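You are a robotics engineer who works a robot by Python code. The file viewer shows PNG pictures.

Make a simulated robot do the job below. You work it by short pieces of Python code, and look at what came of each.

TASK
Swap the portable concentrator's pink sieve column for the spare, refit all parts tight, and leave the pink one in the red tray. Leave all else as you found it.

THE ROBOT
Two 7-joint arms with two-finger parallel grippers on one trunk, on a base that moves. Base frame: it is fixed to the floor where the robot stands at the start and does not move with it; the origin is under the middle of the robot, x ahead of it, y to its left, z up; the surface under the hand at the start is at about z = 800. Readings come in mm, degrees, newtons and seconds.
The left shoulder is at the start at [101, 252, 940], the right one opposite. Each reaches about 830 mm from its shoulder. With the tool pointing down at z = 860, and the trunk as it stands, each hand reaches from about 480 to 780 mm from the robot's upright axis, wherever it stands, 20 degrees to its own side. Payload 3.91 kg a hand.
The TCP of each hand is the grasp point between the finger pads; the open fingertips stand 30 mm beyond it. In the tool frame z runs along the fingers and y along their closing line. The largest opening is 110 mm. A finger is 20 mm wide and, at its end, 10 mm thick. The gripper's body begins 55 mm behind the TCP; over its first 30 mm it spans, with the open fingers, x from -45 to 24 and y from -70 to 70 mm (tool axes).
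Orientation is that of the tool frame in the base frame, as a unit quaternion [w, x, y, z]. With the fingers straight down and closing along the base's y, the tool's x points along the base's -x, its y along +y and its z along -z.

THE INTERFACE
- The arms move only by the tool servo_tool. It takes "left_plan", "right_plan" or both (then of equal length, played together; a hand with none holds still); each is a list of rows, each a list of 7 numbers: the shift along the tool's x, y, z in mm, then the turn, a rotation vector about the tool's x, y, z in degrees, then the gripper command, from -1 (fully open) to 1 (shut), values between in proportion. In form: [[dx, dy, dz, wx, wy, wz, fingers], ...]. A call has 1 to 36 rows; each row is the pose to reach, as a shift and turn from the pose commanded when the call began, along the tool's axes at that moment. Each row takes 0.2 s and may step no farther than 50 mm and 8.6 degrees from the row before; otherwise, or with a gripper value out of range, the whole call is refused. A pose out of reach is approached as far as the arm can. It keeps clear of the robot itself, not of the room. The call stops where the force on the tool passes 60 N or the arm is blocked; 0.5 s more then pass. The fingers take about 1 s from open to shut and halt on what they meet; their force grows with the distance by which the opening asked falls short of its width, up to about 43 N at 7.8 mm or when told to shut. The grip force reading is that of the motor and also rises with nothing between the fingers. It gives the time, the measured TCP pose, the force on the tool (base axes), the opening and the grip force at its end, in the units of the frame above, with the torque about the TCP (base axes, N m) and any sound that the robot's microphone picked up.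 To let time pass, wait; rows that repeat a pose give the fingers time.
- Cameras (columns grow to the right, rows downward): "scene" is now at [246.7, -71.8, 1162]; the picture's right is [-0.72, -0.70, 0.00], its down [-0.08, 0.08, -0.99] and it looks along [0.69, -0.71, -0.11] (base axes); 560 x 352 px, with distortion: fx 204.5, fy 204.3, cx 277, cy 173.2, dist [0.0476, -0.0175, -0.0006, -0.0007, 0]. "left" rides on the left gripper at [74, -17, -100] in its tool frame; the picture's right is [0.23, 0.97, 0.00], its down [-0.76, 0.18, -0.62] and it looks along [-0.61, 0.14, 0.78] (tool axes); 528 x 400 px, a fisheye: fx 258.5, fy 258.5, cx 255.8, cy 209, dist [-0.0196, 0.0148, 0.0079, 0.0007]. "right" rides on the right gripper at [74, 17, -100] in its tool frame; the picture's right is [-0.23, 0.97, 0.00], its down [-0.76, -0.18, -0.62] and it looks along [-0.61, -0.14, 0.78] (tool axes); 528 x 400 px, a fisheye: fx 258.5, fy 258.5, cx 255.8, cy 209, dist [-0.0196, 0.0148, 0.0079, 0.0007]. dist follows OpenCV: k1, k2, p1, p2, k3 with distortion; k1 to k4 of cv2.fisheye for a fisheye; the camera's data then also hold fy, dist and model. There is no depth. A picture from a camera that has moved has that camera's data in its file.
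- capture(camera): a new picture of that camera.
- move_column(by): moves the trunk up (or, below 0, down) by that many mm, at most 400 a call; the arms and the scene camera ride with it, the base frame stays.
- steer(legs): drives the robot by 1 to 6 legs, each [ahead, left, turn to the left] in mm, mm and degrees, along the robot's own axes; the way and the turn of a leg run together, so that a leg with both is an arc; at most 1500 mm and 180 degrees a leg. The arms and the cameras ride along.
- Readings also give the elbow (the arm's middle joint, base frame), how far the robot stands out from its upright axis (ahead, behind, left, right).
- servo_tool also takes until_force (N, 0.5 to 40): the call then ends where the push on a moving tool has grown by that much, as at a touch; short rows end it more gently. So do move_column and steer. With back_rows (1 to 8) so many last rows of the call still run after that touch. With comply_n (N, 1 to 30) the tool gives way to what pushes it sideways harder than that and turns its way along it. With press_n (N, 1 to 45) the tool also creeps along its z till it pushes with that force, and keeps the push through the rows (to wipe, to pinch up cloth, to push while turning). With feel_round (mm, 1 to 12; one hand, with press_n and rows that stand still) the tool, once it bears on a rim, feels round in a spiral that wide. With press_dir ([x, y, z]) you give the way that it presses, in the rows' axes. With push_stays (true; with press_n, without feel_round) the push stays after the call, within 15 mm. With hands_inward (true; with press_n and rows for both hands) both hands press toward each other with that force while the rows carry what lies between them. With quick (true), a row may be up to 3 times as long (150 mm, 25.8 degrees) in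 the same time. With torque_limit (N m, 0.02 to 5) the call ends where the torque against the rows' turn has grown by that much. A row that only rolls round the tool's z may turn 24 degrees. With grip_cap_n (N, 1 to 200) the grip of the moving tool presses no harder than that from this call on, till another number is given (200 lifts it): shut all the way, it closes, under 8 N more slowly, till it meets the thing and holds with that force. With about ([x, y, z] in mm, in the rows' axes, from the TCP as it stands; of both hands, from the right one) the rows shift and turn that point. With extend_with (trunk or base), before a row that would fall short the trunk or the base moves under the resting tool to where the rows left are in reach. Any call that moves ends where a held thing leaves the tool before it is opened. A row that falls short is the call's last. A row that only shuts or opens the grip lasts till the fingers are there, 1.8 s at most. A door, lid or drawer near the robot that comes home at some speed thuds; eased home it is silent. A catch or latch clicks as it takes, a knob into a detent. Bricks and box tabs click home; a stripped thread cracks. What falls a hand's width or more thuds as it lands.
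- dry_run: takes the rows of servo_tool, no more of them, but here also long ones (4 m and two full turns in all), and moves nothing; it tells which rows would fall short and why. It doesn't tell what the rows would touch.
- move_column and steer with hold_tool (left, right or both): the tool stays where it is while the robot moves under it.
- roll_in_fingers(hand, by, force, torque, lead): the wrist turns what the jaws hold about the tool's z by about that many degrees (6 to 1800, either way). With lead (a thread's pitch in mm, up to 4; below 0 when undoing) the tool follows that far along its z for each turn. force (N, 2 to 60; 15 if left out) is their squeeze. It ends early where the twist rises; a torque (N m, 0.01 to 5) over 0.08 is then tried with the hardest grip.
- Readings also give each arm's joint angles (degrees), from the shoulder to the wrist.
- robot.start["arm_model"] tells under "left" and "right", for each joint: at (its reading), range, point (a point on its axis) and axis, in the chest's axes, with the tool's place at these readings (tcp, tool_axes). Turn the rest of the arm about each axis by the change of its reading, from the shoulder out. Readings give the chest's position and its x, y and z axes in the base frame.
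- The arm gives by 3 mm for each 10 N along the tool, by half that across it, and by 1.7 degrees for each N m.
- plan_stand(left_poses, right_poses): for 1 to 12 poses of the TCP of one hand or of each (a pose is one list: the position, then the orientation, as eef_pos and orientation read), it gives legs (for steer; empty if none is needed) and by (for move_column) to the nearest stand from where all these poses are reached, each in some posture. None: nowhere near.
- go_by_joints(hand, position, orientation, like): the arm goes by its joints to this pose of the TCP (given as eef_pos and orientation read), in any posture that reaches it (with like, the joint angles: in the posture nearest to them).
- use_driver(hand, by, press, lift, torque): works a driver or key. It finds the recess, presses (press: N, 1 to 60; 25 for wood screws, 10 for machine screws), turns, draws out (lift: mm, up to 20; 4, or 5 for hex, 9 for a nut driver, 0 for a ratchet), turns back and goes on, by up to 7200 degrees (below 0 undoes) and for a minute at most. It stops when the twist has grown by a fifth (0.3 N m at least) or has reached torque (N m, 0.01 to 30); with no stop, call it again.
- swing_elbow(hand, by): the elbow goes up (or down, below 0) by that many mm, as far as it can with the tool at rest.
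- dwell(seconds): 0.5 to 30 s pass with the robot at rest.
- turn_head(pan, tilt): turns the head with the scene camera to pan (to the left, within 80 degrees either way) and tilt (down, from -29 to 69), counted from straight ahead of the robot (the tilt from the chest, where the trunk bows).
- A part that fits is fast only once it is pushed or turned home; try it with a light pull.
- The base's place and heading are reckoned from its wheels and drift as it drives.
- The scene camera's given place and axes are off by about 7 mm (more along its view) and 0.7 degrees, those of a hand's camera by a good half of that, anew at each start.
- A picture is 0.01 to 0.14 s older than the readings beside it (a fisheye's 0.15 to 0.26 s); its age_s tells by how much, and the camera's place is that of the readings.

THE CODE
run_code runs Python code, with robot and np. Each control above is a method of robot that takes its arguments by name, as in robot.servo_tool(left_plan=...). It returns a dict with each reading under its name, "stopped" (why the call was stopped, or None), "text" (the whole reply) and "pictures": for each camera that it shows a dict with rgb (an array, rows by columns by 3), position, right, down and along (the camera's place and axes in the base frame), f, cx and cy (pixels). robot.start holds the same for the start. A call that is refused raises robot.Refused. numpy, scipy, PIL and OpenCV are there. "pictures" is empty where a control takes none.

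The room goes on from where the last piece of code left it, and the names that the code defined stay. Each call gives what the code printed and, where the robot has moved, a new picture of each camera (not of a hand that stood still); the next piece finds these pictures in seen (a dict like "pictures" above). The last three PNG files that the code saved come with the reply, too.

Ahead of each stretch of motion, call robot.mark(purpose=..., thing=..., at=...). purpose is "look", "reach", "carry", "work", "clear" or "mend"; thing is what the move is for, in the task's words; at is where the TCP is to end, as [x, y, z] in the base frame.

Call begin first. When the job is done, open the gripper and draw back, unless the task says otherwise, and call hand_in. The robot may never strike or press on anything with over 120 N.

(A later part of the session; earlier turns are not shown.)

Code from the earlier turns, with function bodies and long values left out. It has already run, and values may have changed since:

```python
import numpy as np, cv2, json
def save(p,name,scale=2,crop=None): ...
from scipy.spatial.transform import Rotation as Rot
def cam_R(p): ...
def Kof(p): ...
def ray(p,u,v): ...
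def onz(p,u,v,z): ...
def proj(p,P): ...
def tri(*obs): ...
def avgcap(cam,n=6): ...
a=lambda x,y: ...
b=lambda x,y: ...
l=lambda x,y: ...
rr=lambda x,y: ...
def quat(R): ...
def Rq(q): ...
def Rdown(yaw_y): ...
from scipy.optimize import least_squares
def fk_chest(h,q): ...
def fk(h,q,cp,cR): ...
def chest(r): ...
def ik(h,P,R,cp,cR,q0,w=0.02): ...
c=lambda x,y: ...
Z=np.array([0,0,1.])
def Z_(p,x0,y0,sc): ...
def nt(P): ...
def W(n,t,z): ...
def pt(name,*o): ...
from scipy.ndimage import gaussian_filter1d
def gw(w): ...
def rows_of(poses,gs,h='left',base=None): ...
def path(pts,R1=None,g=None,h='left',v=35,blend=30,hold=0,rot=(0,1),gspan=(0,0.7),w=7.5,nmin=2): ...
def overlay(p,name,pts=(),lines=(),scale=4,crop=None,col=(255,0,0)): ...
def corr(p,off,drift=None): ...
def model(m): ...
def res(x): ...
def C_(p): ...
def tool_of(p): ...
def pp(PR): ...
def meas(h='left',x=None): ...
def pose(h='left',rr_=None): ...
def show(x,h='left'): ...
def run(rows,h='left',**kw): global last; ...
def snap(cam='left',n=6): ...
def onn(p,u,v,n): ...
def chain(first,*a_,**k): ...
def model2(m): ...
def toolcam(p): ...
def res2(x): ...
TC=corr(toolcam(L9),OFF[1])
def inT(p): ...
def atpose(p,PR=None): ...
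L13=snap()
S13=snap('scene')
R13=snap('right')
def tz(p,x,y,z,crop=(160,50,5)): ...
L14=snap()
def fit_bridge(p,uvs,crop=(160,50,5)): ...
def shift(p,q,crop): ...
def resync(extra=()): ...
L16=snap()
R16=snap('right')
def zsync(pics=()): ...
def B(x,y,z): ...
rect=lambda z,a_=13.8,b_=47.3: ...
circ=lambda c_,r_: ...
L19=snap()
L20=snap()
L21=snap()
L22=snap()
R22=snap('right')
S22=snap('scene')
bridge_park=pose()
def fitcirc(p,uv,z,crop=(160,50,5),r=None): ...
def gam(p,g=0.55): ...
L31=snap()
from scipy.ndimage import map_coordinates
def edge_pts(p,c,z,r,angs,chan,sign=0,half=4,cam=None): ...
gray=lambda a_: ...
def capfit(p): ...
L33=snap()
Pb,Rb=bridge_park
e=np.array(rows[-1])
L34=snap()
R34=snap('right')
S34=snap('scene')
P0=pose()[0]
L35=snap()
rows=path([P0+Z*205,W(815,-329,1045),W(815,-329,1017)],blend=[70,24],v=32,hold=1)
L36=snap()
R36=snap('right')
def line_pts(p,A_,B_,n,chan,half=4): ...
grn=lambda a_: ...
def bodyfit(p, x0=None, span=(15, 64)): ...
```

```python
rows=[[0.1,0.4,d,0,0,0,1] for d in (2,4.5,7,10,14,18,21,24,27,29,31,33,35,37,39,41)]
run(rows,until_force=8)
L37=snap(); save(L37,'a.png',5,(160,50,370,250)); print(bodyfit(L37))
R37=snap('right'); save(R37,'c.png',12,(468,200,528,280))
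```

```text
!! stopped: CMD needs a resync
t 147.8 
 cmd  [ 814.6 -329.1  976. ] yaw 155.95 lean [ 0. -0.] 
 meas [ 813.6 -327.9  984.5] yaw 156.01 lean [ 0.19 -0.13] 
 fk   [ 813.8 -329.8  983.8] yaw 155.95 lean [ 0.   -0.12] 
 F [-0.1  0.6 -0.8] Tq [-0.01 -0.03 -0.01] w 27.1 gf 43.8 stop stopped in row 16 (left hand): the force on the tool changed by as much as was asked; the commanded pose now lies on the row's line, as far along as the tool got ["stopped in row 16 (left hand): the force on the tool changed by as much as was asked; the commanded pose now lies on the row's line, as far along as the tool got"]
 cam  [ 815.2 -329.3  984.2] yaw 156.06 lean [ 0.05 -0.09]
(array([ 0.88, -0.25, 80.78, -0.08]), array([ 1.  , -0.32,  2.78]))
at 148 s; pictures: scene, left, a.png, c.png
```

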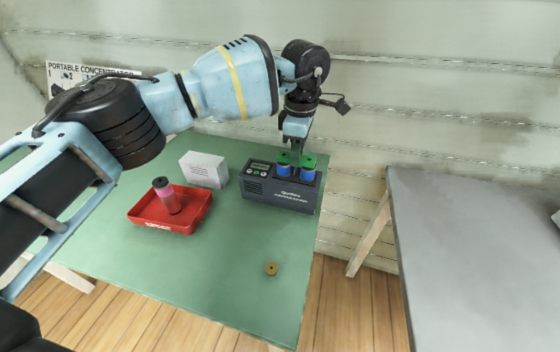

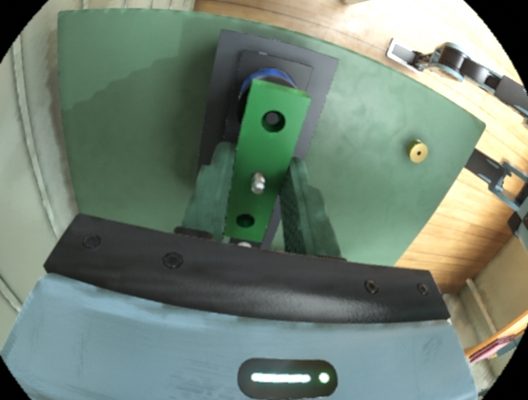

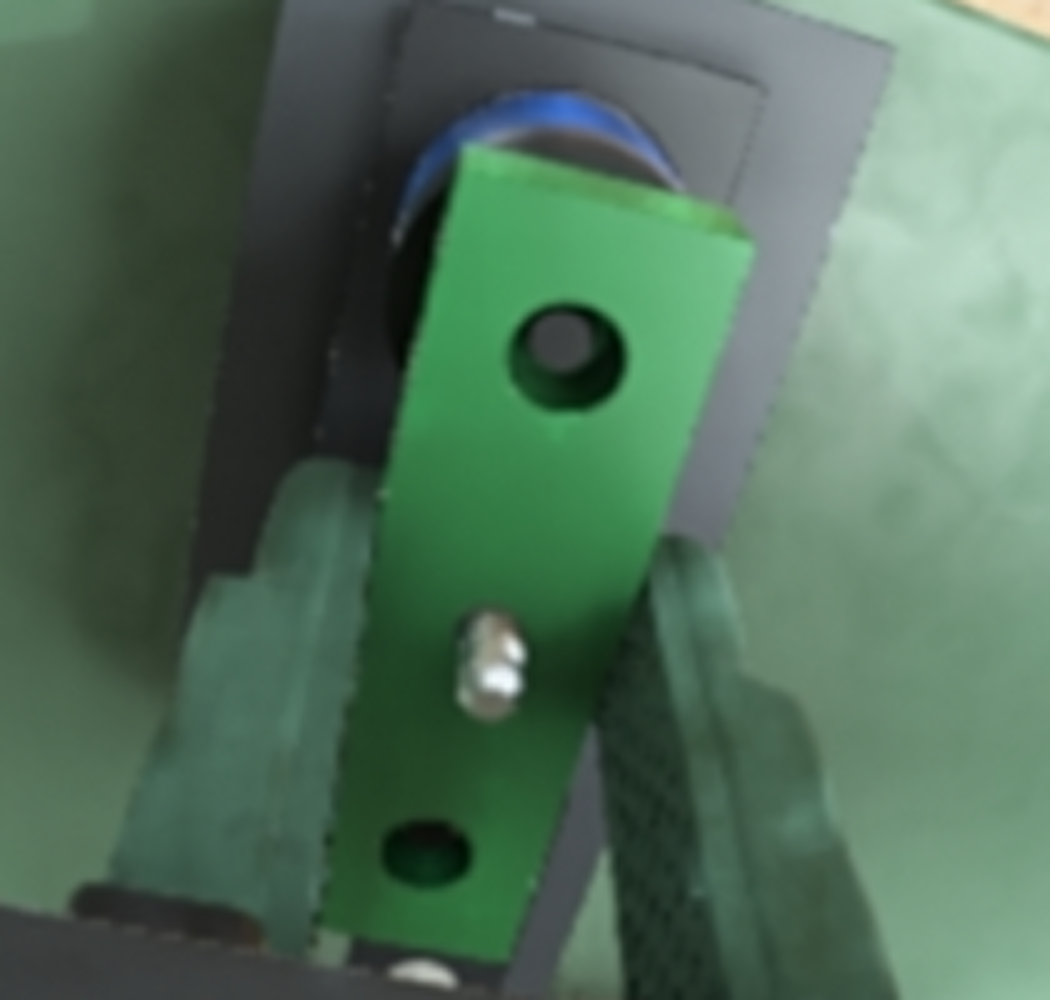

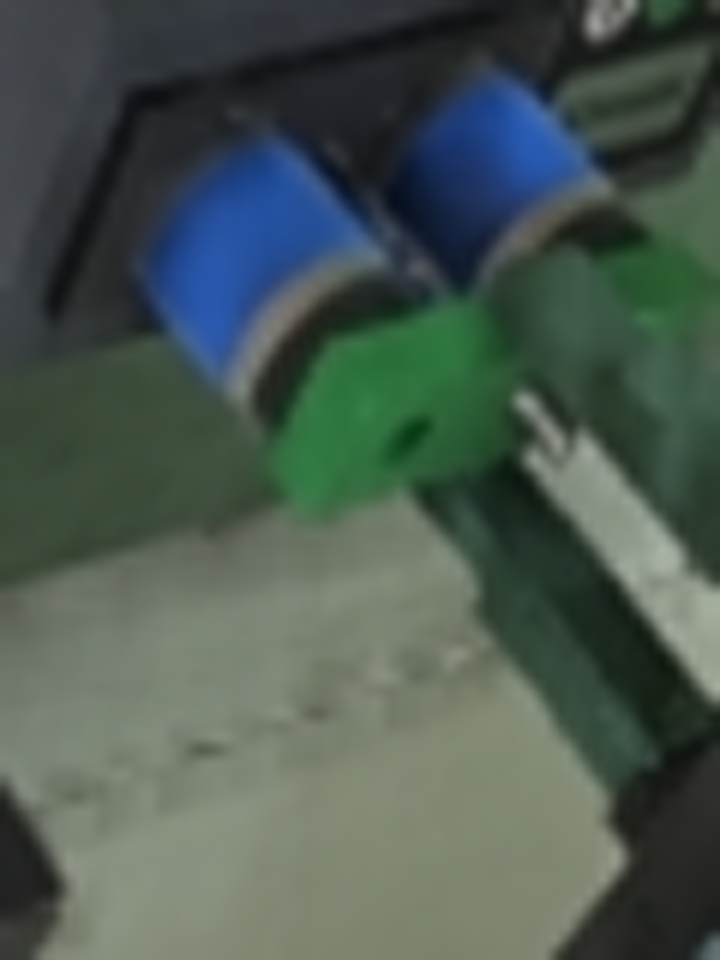

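```python
zsync([L37])
print(nt(onz(C_(L34),375.5,206.5,816)),nt(onz(C_(L22),376,209.5,816)))
robot.mark(purpose='clear',thing='green bridge over the columns',at=W(815,-329,1040).tolist())
run([[0,0,0,0,0,0,gw(44)]])
robot.mark(purpose='reach',thing='thumb nut',at=W(598.8,-324.3,834).tolist())
P0=pose()[0]
rows=path([P0+Z*55,W(700,-325,1035),W(598.8,-324.3,930),W(598.8,-324.3,840.5)],blend=[25,50,45],v=32)
e=np.array(rows[-1])
for d in (3.5,5.5,6): rows.append((e+[0,0,d,0,0,0,0]).tolist())
run(rows)
L38=snap(); save(L38,'a.png',5,(160,50,370,250))
R38=snap('right'); save(R38,'c.png',12,(468,200,528,280)); print(shift(R16,R38,(492,226,527,246)))
```

```text
zsync [ 814.6 -329.1  984.2] yaw 155.95 lean [ 0. -0.]
[ 599.5 -324.3  816. ] [ 599.3 -323.8  816. ]
t 148.4 
 cmd  [ 814.6 -329.1  984.2] yaw 155.95 lean [ 0. -0.] 
 meas [ 813.5 -327.9  984.5] yaw 156.01 lean [ 0.19 -0.13] 
 fk   [ 814.1 -329.1  983.9] yaw 155.96 lean [ 0.08 -0.05] 
 F [-0.1 -0.   0.3] Tq [-0.01  0.03 -0.01] w 44.2 gf 0.0 stop None []
t 152.1 
 cmd  [ 598.8 -324.3  834.5] yaw 155.95 lean [ 0. -0.] 
 meas [ 598.7 -323.   834.5] yaw 155.92 lean [ 0.19 -0.13] 
 fk   [ 599.5 -323.3  834.9] yaw 155.92 lean [ 0.17 -0.08] 
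 F [ 0.2 -0.   0.7] Tq [0.02 0.01 0.02] w 44.2 gf 0.0 stop None []
 cam  [ 596.7 -322.3  835.3] yaw 156.01 lean [-0.02 -0.09]
(array([-0.05, -0.23], dtype=float32), 0.976)
at 152 s; pictures: scene, left, a.png, c.png
```

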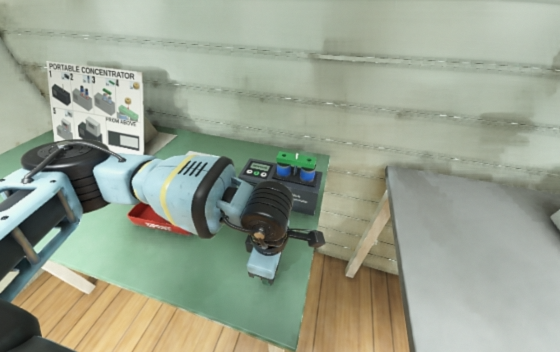

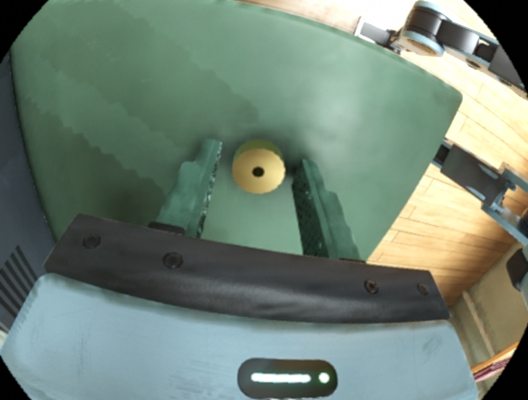

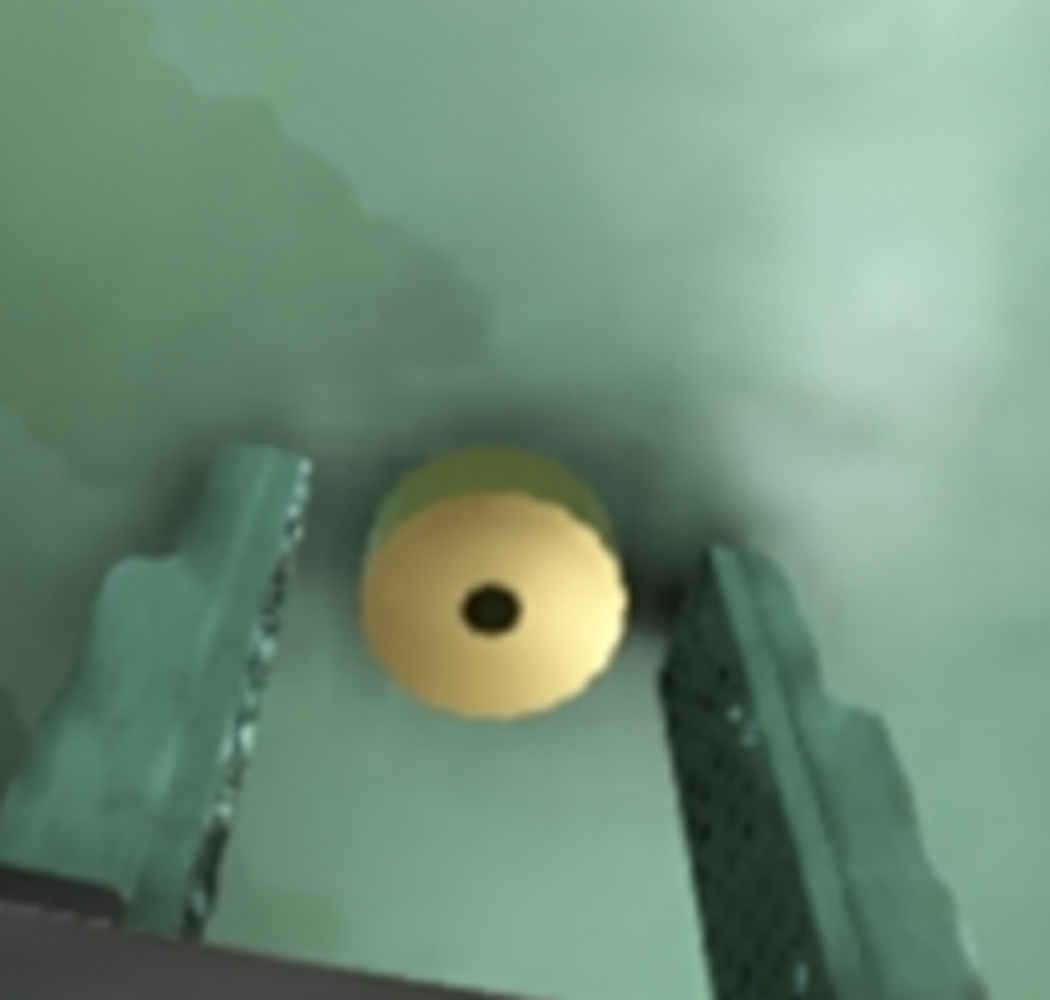

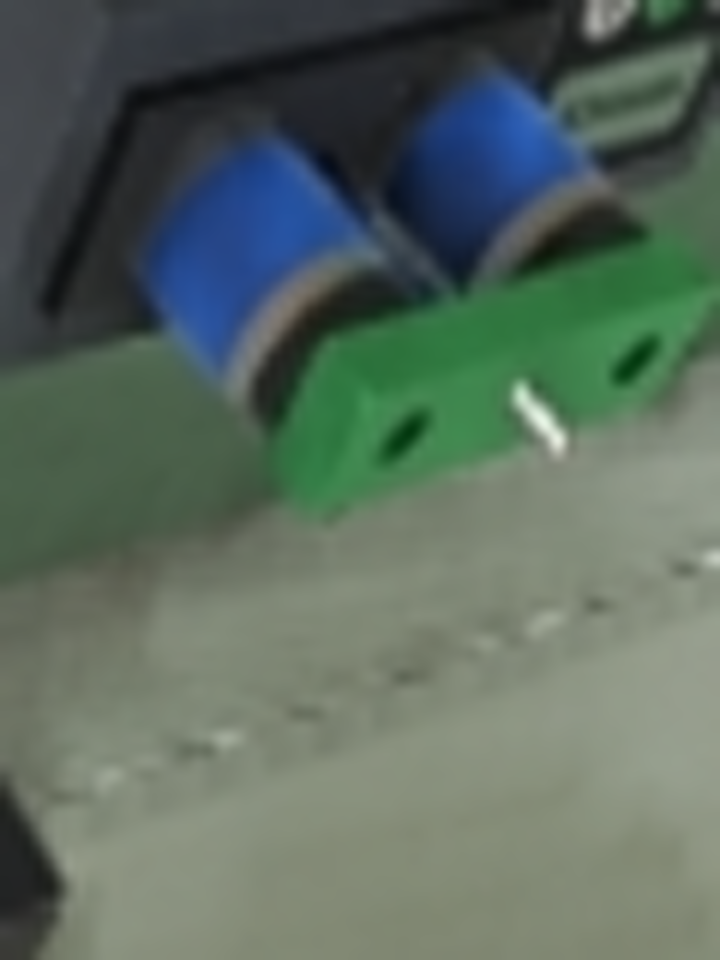

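```python
c_=tz(L38,492,609,19); print(c_)
dx,dy=float(c_[0]-0.7),float(c_[1]+0.3)
run([[dx,dy,0.3,0,0,0,gw(37)],[dx,dy,0.3,0,0,0,1],[dx,dy,0.3,0,0,0,1]],grip_cap_n=30)
robot.mark(purpose='carry',thing='thumb nut',at=W(814.5,-329.3,1006).tolist())
P0=pose()[0]
rows=path([P0+Z*100,W(700,-326,1045),W(814.5,-329.3,1048),W(814.5,-329.3,1020)],blend=[45,50,24],v=32,hold=2)
run(rows)
L39=snap(); save(L39,'a.png',5,(160,50,370,250)); print(bodyfit(L39))
R39=snap('right'); save(R39,'c.png',12,(468,200,528,280))
```

```text
[ 2.01 -0.46 19.  ]
t 153.4 
 cmd  [ 598.9 -325.6  834.2] yaw 155.95 lean [ 0. -0.] 
 meas [ 599.3 -323.6  834. ] yaw 155.92 lean [ 0.19 -0.13] 
 fk   [ 600.2 -324.8  834.2] yaw 156.01 lean [ 0.18 -0.07] 
 F [ 0.1  0.2 -0.2] Tq [ 0.02 -0.01 -0.03] w 27.2 gf 27.7 stop None []
t 156.8 
 cmd  [ 814.5 -329.3 1020. ] yaw 155.95 lean [ 0. -0.] 
 meas [ 813.7 -327.4 1019.2] yaw 155.92 lean [ 0.19 -0.13] 
 fk   [ 813.5 -327.5 1018.8] yaw 156.00 lean [ 0.14 -0.09] 
 F [ 0.2  0.2 -0.7] Tq [ 0.02  0.01 -0.02] w 27.2 gf 28.1 stop None []
 cam  [ 813.  -327.7 1019.8] yaw 156.00 lean [-0.02 -0.02]
(array([  1.16,  -2.66, 114.44,  -0.1 ]), array([ 1.18, -2.63, 36.44]))
at 157 s; pictures: scene, left, a.png, c.png
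```

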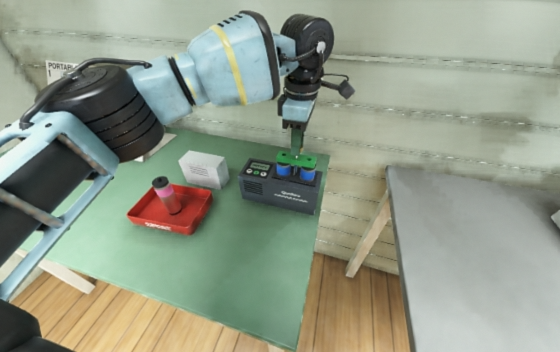

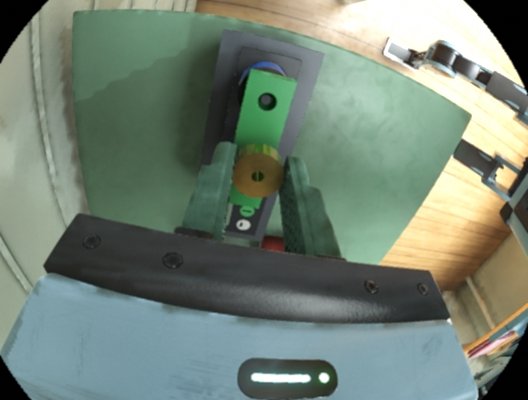

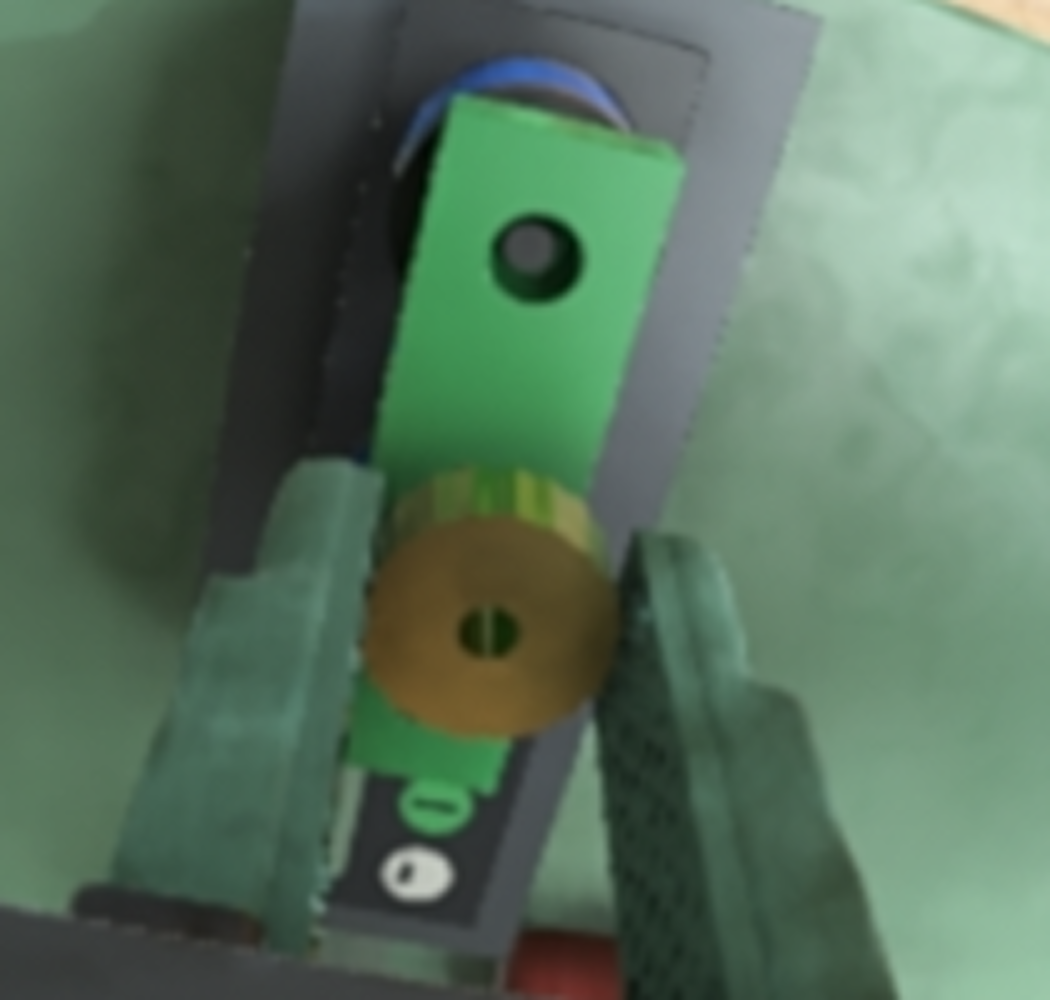

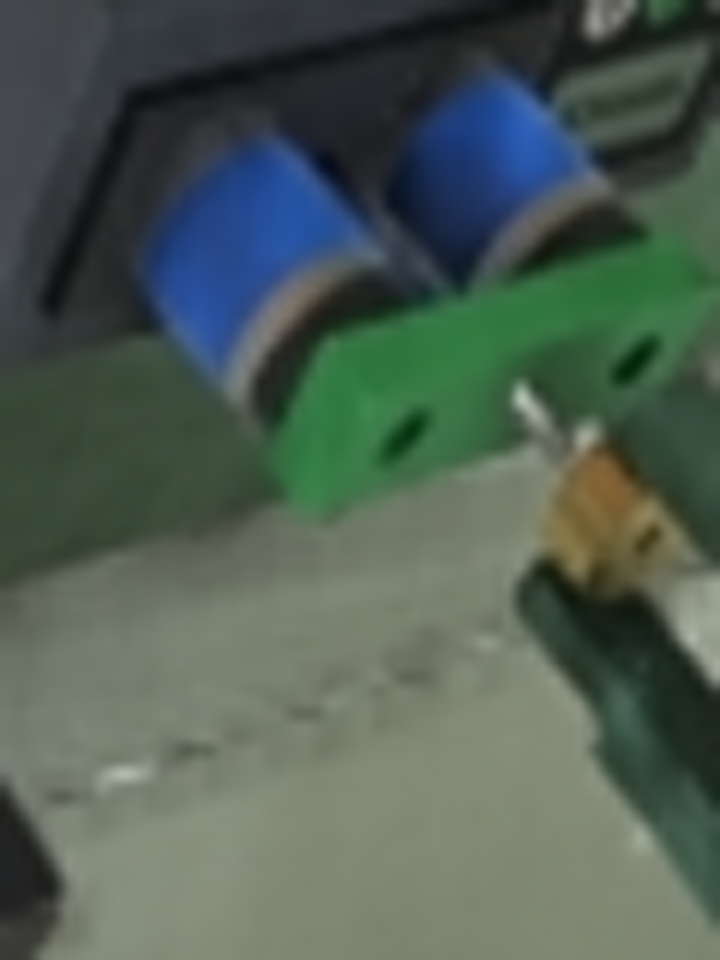

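```python
red=lambda a_:a_[...,0]
def nutfit(p,uv,angs):
    c0=tz(p,*uv,18.5); U=edge_pts(p,c0,18.5,14,angs,red,-1,2.5)
    o=least_squares(lambda x:np.array([np.linalg.norm(onz(TC,u,v,x[2])[:2]-x[:2])-14 for u,v in U]),c0,loss='soft_l1',f_scale=0.1); return o.x,np.median(np.abs(o.fun)).round(2)
angs=np.arange(0,360,5)
for nm,p_,uv in (('L13',L13,(498,631)),('L14',L14,(498,608)),('L16',L16,(489,631)),('L38',L38,(492,609)),('L39',L39,(489,633))): print(nm,nutfit(p_,uv,angs))
print(fit_bridge(L39,((537,258),None,(452,99),(685,163),(493,794),(346,763))))
im=np.hstack([L13['rgb'][135:205,225:295],L39['rgb'][135:205,225:295]]); save(im,'a.png',9)
```

```text
L13 (array([-0.32,  0.98, 18.22]), np.float64(0.17))
L14 (array([ 1.06,  0.4 , 20.46]), np.float64(0.13))
L16 (array([-0.85,  0.13, 18.75]), np.float64(0.51))
L38 (array([ 2.34, -0.49, 18.16]), np.float64(0.1))
L39 (array([-0.2 , -0.27, 17.3 ]), np.float64(0.4))
(array([ 1.38, -1.31, 49.68, -1.45]), np.float64(3.9356849299574037))
at 157 s; pictures: a.png
```

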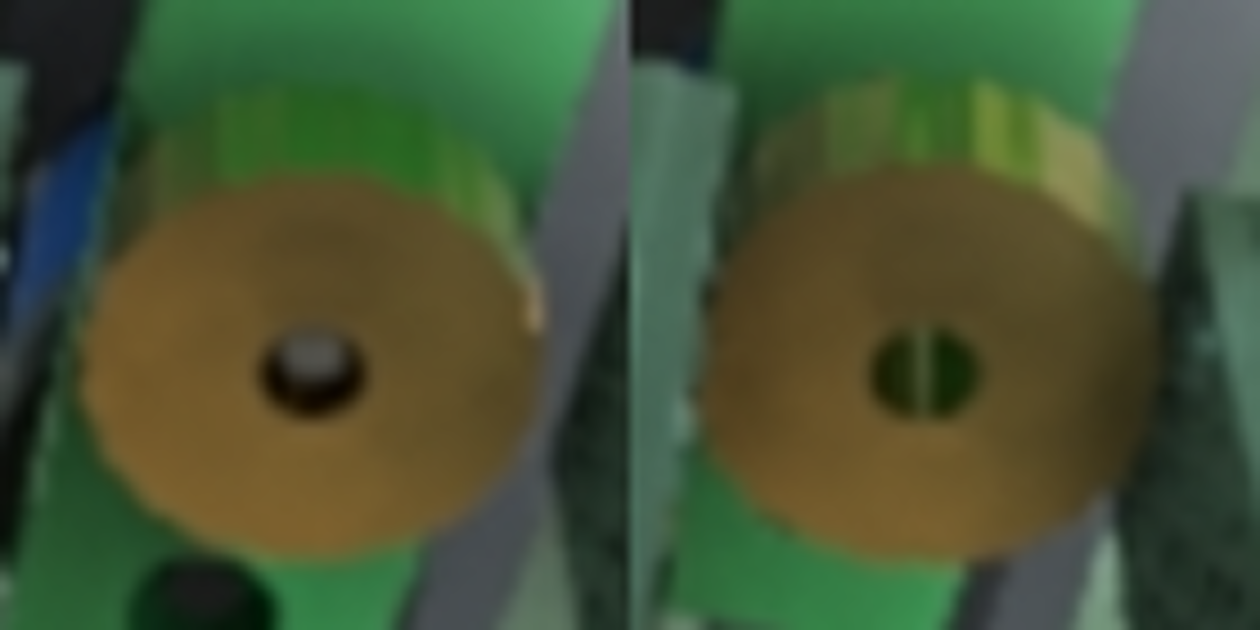

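```python
dx,dy=1.4,-2.2
run([[dx*.7,dy*.7,0.5,0,0,0,1],[dx,dy,1.5,0,0,0,1],[dx,dy,2.5,0,0,0,1]])
L40=snap(); bf=bodyfit(L40); print(bf)
ex,ey=bf[1][0]+0.3,bf[1][1]+0.3; print(ex,ey)
if max(abs(ex),abs(ey))<1.3:
    ex,ey=float(ex*.7),float(ey*.7)
    run([[ex,ey,d,0,0,0,1] for d in (0.5,2,3.5,5,7,9,11,13,15,17,19,21)],until_force=4)
    L41=snap(); print(bodyfit(L41)); save(L41,'a.png',5,(160,50,370,250))
    R41=snap('right'); save(R41,'c.png',12,(468,200,528,280))
```

```text
t 157.5 
 cmd  [ 816.7 -330.8 1017.5] yaw 155.95 lean [ 0. -0.] 
 meas [ 815.1 -330.3 1018. ] yaw 155.92 lean [ 0.19 -0.13] 
 fk   [ 815.9 -329.7 1017.3] yaw 155.94 lean [ 0.12 -0.02] 
 F [-0.3  0.5 -0.6] Tq [ 0.01  0.02 -0.02] w 27.2 gf 28.1 stop None []
 cam  [ 815.1 -330.6 1018.3] yaw 155.93 lean [ 0.11 -0.03]
(array([ -0.31,  -0.51, 114.08,  -0.31]), array([-0.27, -0.66, 36.08]))
0.03468257187126983 -0.3570827180011706
!! stopped: CMD needs a resync
t 159.3 
 cmd  [ 816.9 -330.8  996.5] yaw 155.95 lean [ 0. -0.] 
 meas [ 816.1 -330.2 1013.6] yaw 155.92 lean [ 0.19 -0.13] 
 fk   [ 816.8 -329.6 1012.9] yaw 155.98 lean [ 0.1  -0.11] 
 F [ 0.2  0.4 -0.1] Tq [-0.   -0.02  0.04] w 27.2 gf 27.5 stop stopped in row 6 (left hand): the force on the tool changed by as much as was asked; the commanded pose now lies on the row's line, as far along as the tool got ["stopped in row 6 (left hand): the force on the tool changed by as much as was asked; the commanded pose now lies on the row's line, as far along as the tool got"]
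 cam  [ 815.3 -329.4 1013.5] yaw 156.09 lean [ 0.05 -0.06]
(array([ -0.35,   1.35, 109.08,  -0.13]), array([-0.27,  1.28, 31.08]))
at 159 s; pictures: scene, left, a.png, c.png
```

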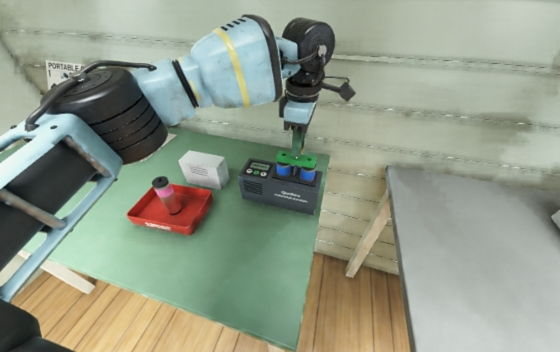

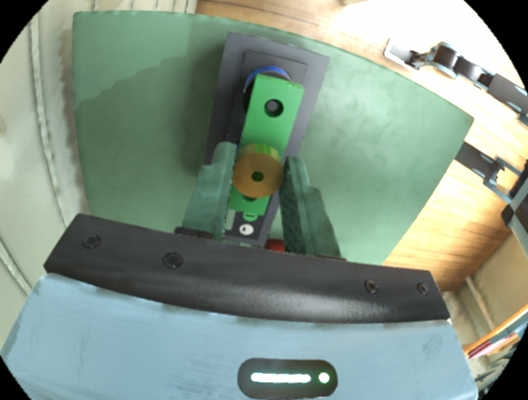

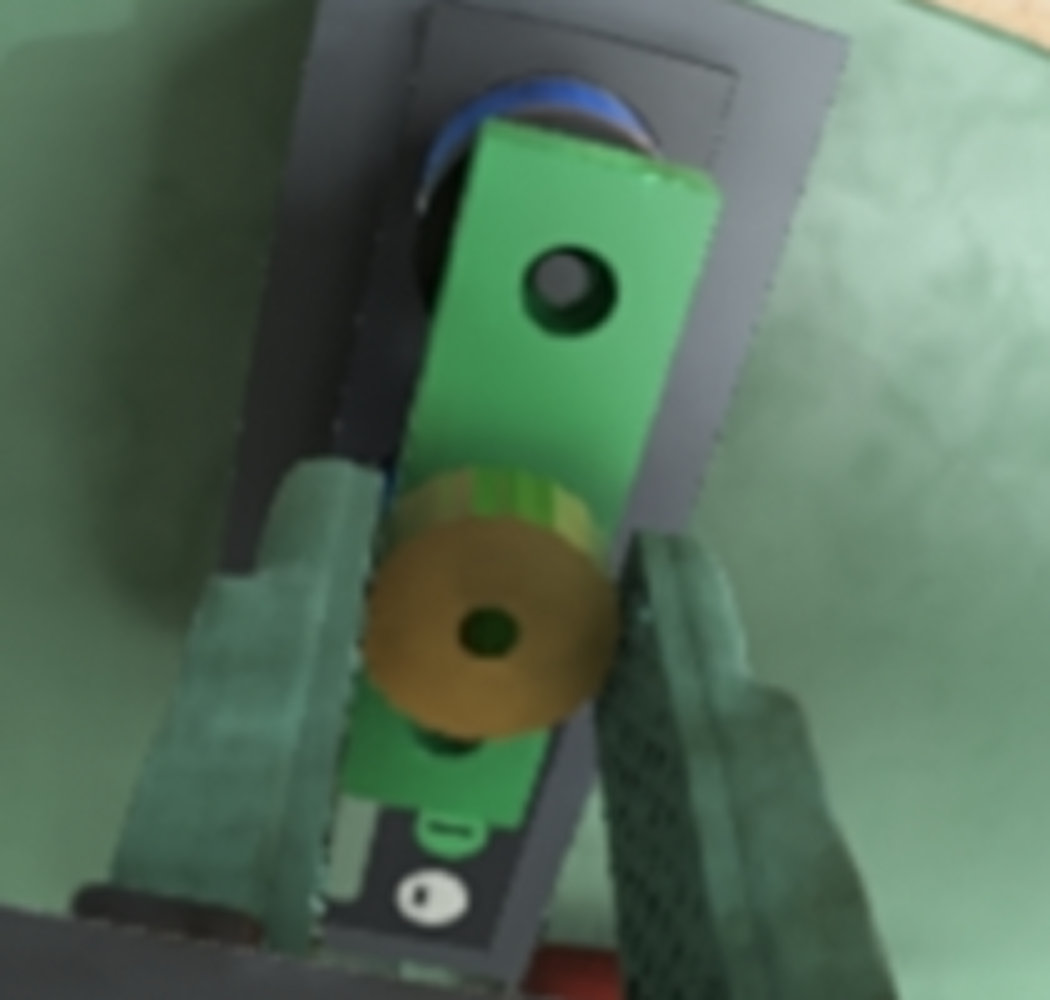

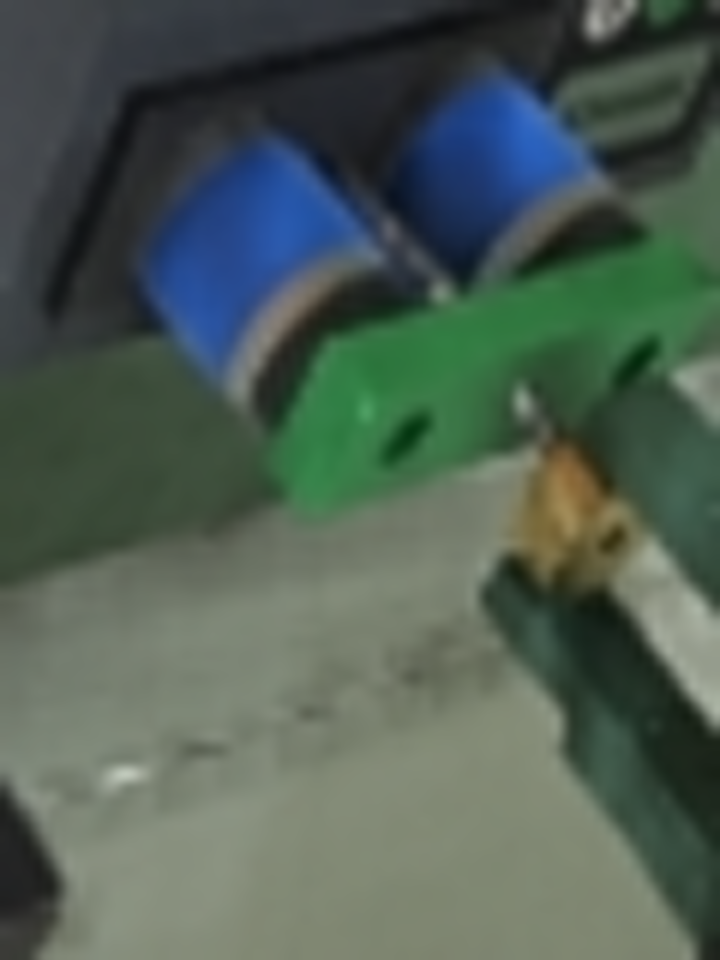

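```python
zsync([L41])
run([[0,1.0,-0.3,0,0,0,1],[0,1.5,-0.3,0,0,0,1]]+[[0,1.5,d,0,0,0,1] for d in (0.5,1.5,3,4.5,6,8,10,12,14,16)],until_force=5)
L42=snap(); print(bodyfit(L42)); save(L42,'a.png',5,(160,50,370,250))
R42=snap('right'); save(R42,'c.png',12,(468,200,528,280))
```

```text
zsync [ 816.9 -330.8 1013.3] yaw 155.95 lean [ 0. -0.]
!! stopped: CMD needs a resync
t 161.2 
 cmd  [ 815.4 -330.7  997.3] yaw 155.95 lean [ 0. -0.] 
 meas [ 814.6 -329.3 1012.9] yaw 156.01 lean [0.16 0.03] 
 fk   [ 815.3 -329.1 1010.6] yaw 156.02 lean [0.01 0.1 ] 
 F [ 0.2  2.8 -1.7] Tq [ 0.06  0.02 -0.01] w 27.2 gf 28.7 stop stopped in row 7 (left hand): the force on the tool changed by as much as was asked; the commanded pose now lies on the row's line, as far along as the tool got ["stopped in row 7 (left hand): the force on the tool changed by as much as was asked; the commanded pose now lies on the row's line, as far along as the tool got"]
 cam  [ 814.7 -330.6 1013. ] yaw 156.07 lean [0.04 0.2 ]
(array([  0.36,  -0.03, 106.92,  -0.22]), array([ 0.09, -0.07, 28.92]))
at 161 s; pictures: scene, a.png, c.png
```

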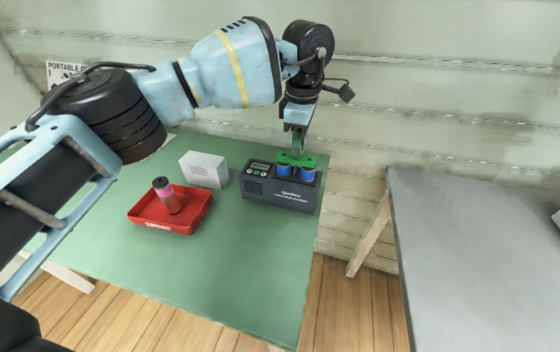

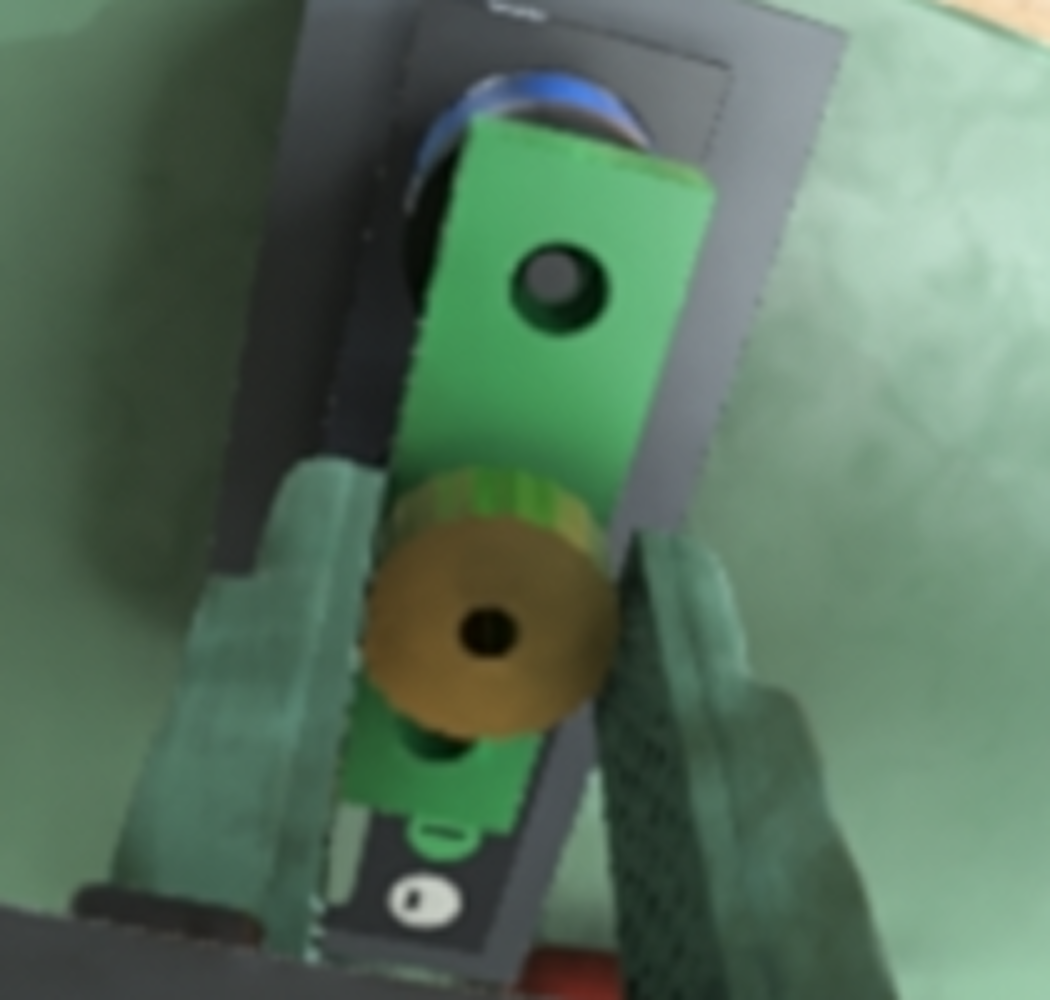

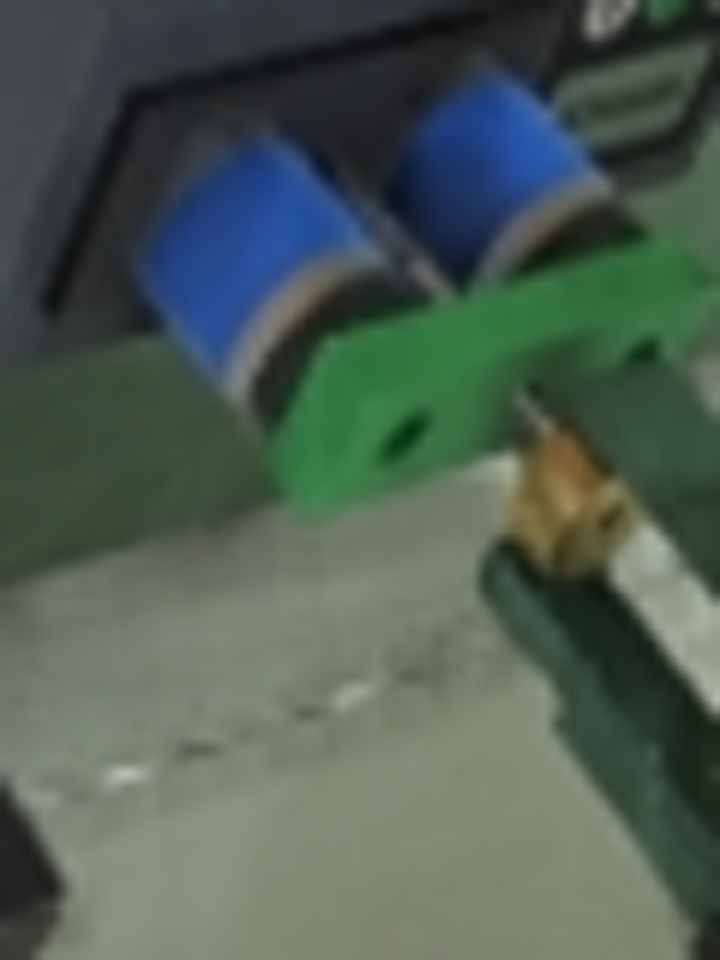

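```python
zsync([L42])
run([[-0.8,0,0.3,0,0,0,1]]+[[-0.9,0,d,0,0,0,1] for d in (1.5,3,4.5,6,7.5,9,10.5,12,13.5,15)],until_force=7)
L43=snap(); print(bodyfit(L43)); save(L43,'a.png',5,(160,50,370,250))
R43=snap('right'); save(R43,'c.png',12,(468,200,528,280))
```

```text
zsync [ 815.4 -330.7 1012.2] yaw 155.95 lean [ 0. -0.]
!! stopped: CMD needs a resync
t 163.6 
 cmd  [ 815.4 -329.8  997.2] yaw 155.95 lean [ 0. -0.] 
 meas [ 814.8 -329.6 1005.1] yaw 155.92 lean [ 0.09 -0.06] 
 fk   [ 814.8 -329.2 1004.2] yaw 155.88 lean [-0.03 -0.  ] 
 F [-4.4  1.7  1. ] Tq [ 0.04  0.04 -0.01] w 27.1 gf 28.0 stop stopped in row 10 (left hand): the force on the tool changed by as much as was asked; the commanded pose now lies on the row's line, as far along as the tool got ["stopped in row 10 (left hand): the force on the tool changed by as much as was asked; the commanded pose now lies on the row's line, as far along as the tool got"]
 cam  [ 814.1 -329.  1004.6] yaw 155.90 lean [0.07 0.07]
(array([  0.66,  -0.56, 100.42,  -0.19]), array([ 0.56, -0.66, 22.42]))
at 164 s; pictures: scene, left, a.png, c.png
```

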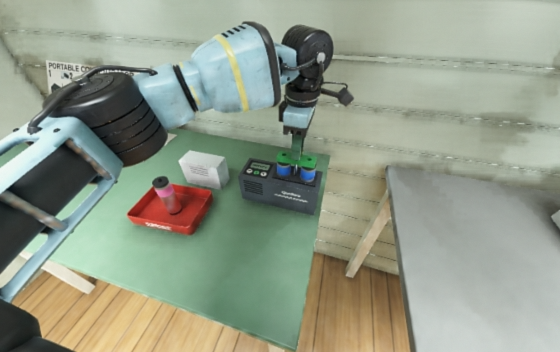

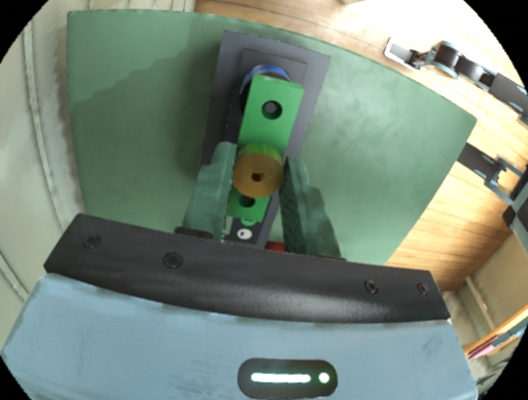

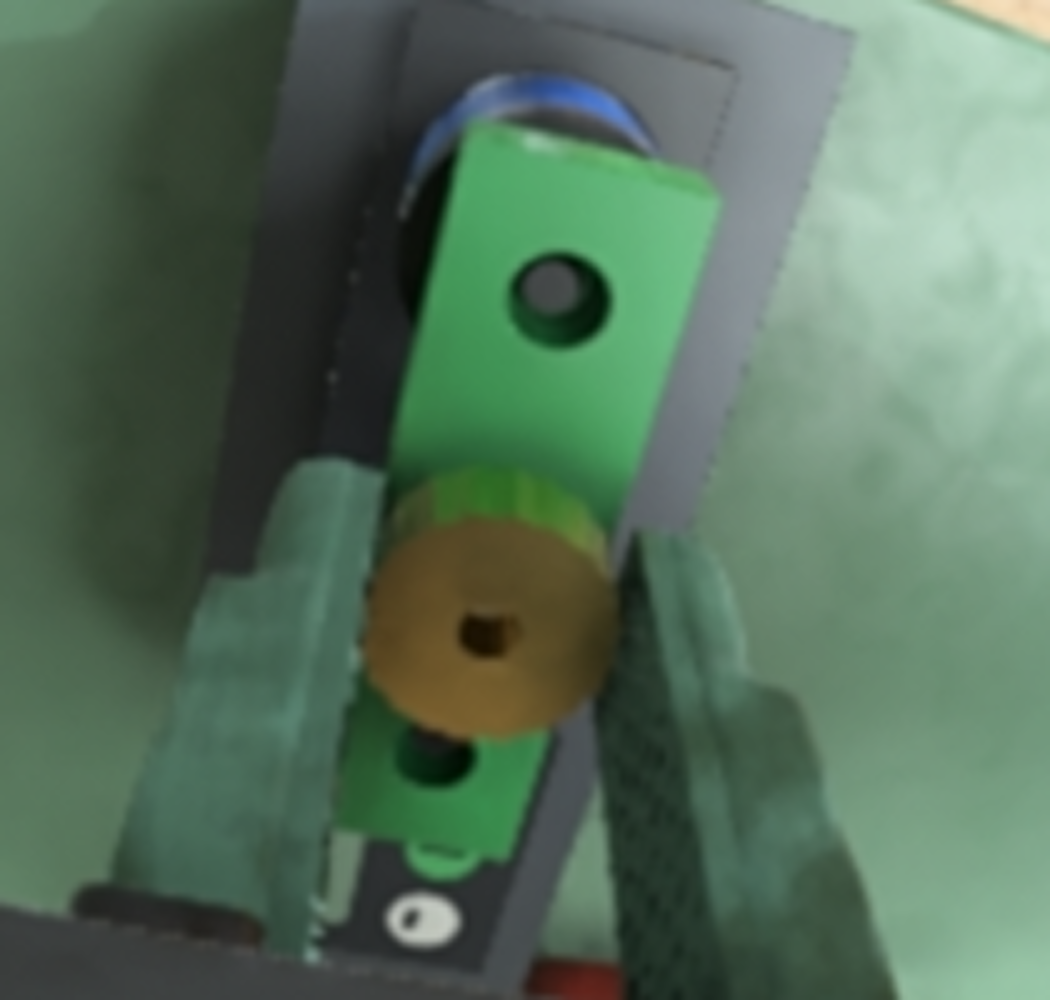

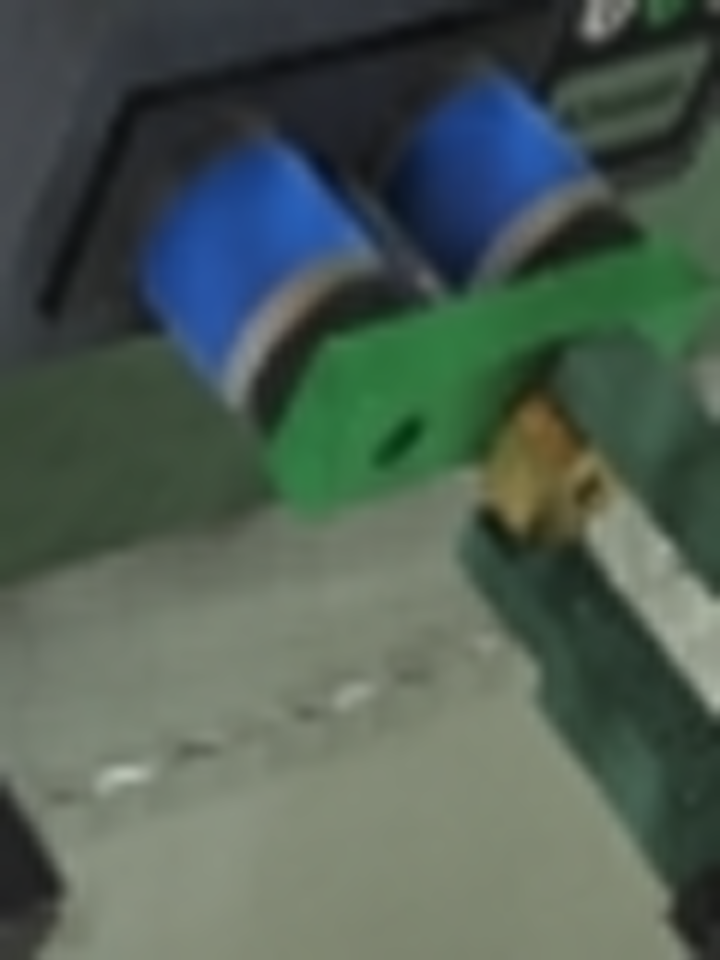

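```python
zsync([L43])
robot.mark(purpose='work',thing='thumb nut',at=W(814.6,-329.4,1000.5).tolist())
run([[-0.4,1.0,1.2,0,0,0,1]])
last=robot.roll_in_fingers(hand='left',by=1800,force=25,torque=0.5,lead=1.0)
show(last); print(last['left_joint angles'])
L44=snap(); save(L44,'a.png',2.5)
R44=snap('right'); S44=snap('scene'); save(R44,'c.png',12,(468,200,528,280))
print(shift(S13,S44,(234,152,272,204)),shift(S13,S44,(275,188,324,220)),shift(R13,R44,(440,165,510,205)))
```

```text
zsync [ 815.4 -329.8 1004.6] yaw 155.95 lean [ 0. -0.]
t 164.0 
 cmd  [ 814.4 -329.4 1003.4] yaw 155.95 lean [ 0. -0.] 
 meas [ 814.8 -329.6 1005.1] yaw 155.92 lean [ 0.09 -0.06] 
 fk   [ 814.8 -328.9 1004.1] yaw 155.90 lean [0.13 0.02] 
 F [ 0.6 -0.1  2.3] Tq [0.03 0.02 0.04] w 27.3 gf 28.2 stop None []
t 231.4 
 cmd  [ 814.4 -329.4 1003.4] yaw 155.95 lean [ 0. -0.] 
 meas [ 813.8 -326.6 1001.1] yaw 133.58 lean [-0.01 -0.49] 
 fk   [ 815.1 -327.9 1000.7] yaw 133.64 lean [ 0.09 -0.44] 
 F [-0.1 -0.4  0.3] Tq [0.03 0.02 0.  ] w 42.0 gf 0.1 stop the twist at the wrist rose to the torque asked for ['fingers rolled: 1488.0', 'strokes: 12', 'stopped: the twist at the wrist rose to the torque asked for']
[122.1, 12.9, -78.7, 62.7, -92.8, 101.5, -63.8]
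 cam  [ 814.5 -327.8 1000.7] yaw 133.70 lean [-0.05 -0.3 ]
(array([0.12, 0.37], dtype=float32), 0.95) (array([-0.12,  0.2 ], dtype=float32), 0.971) (array([0.01, 0.03], dtype=float32), 0.995)
at 231 s; pictures: scene, left, a.png, c.png
```

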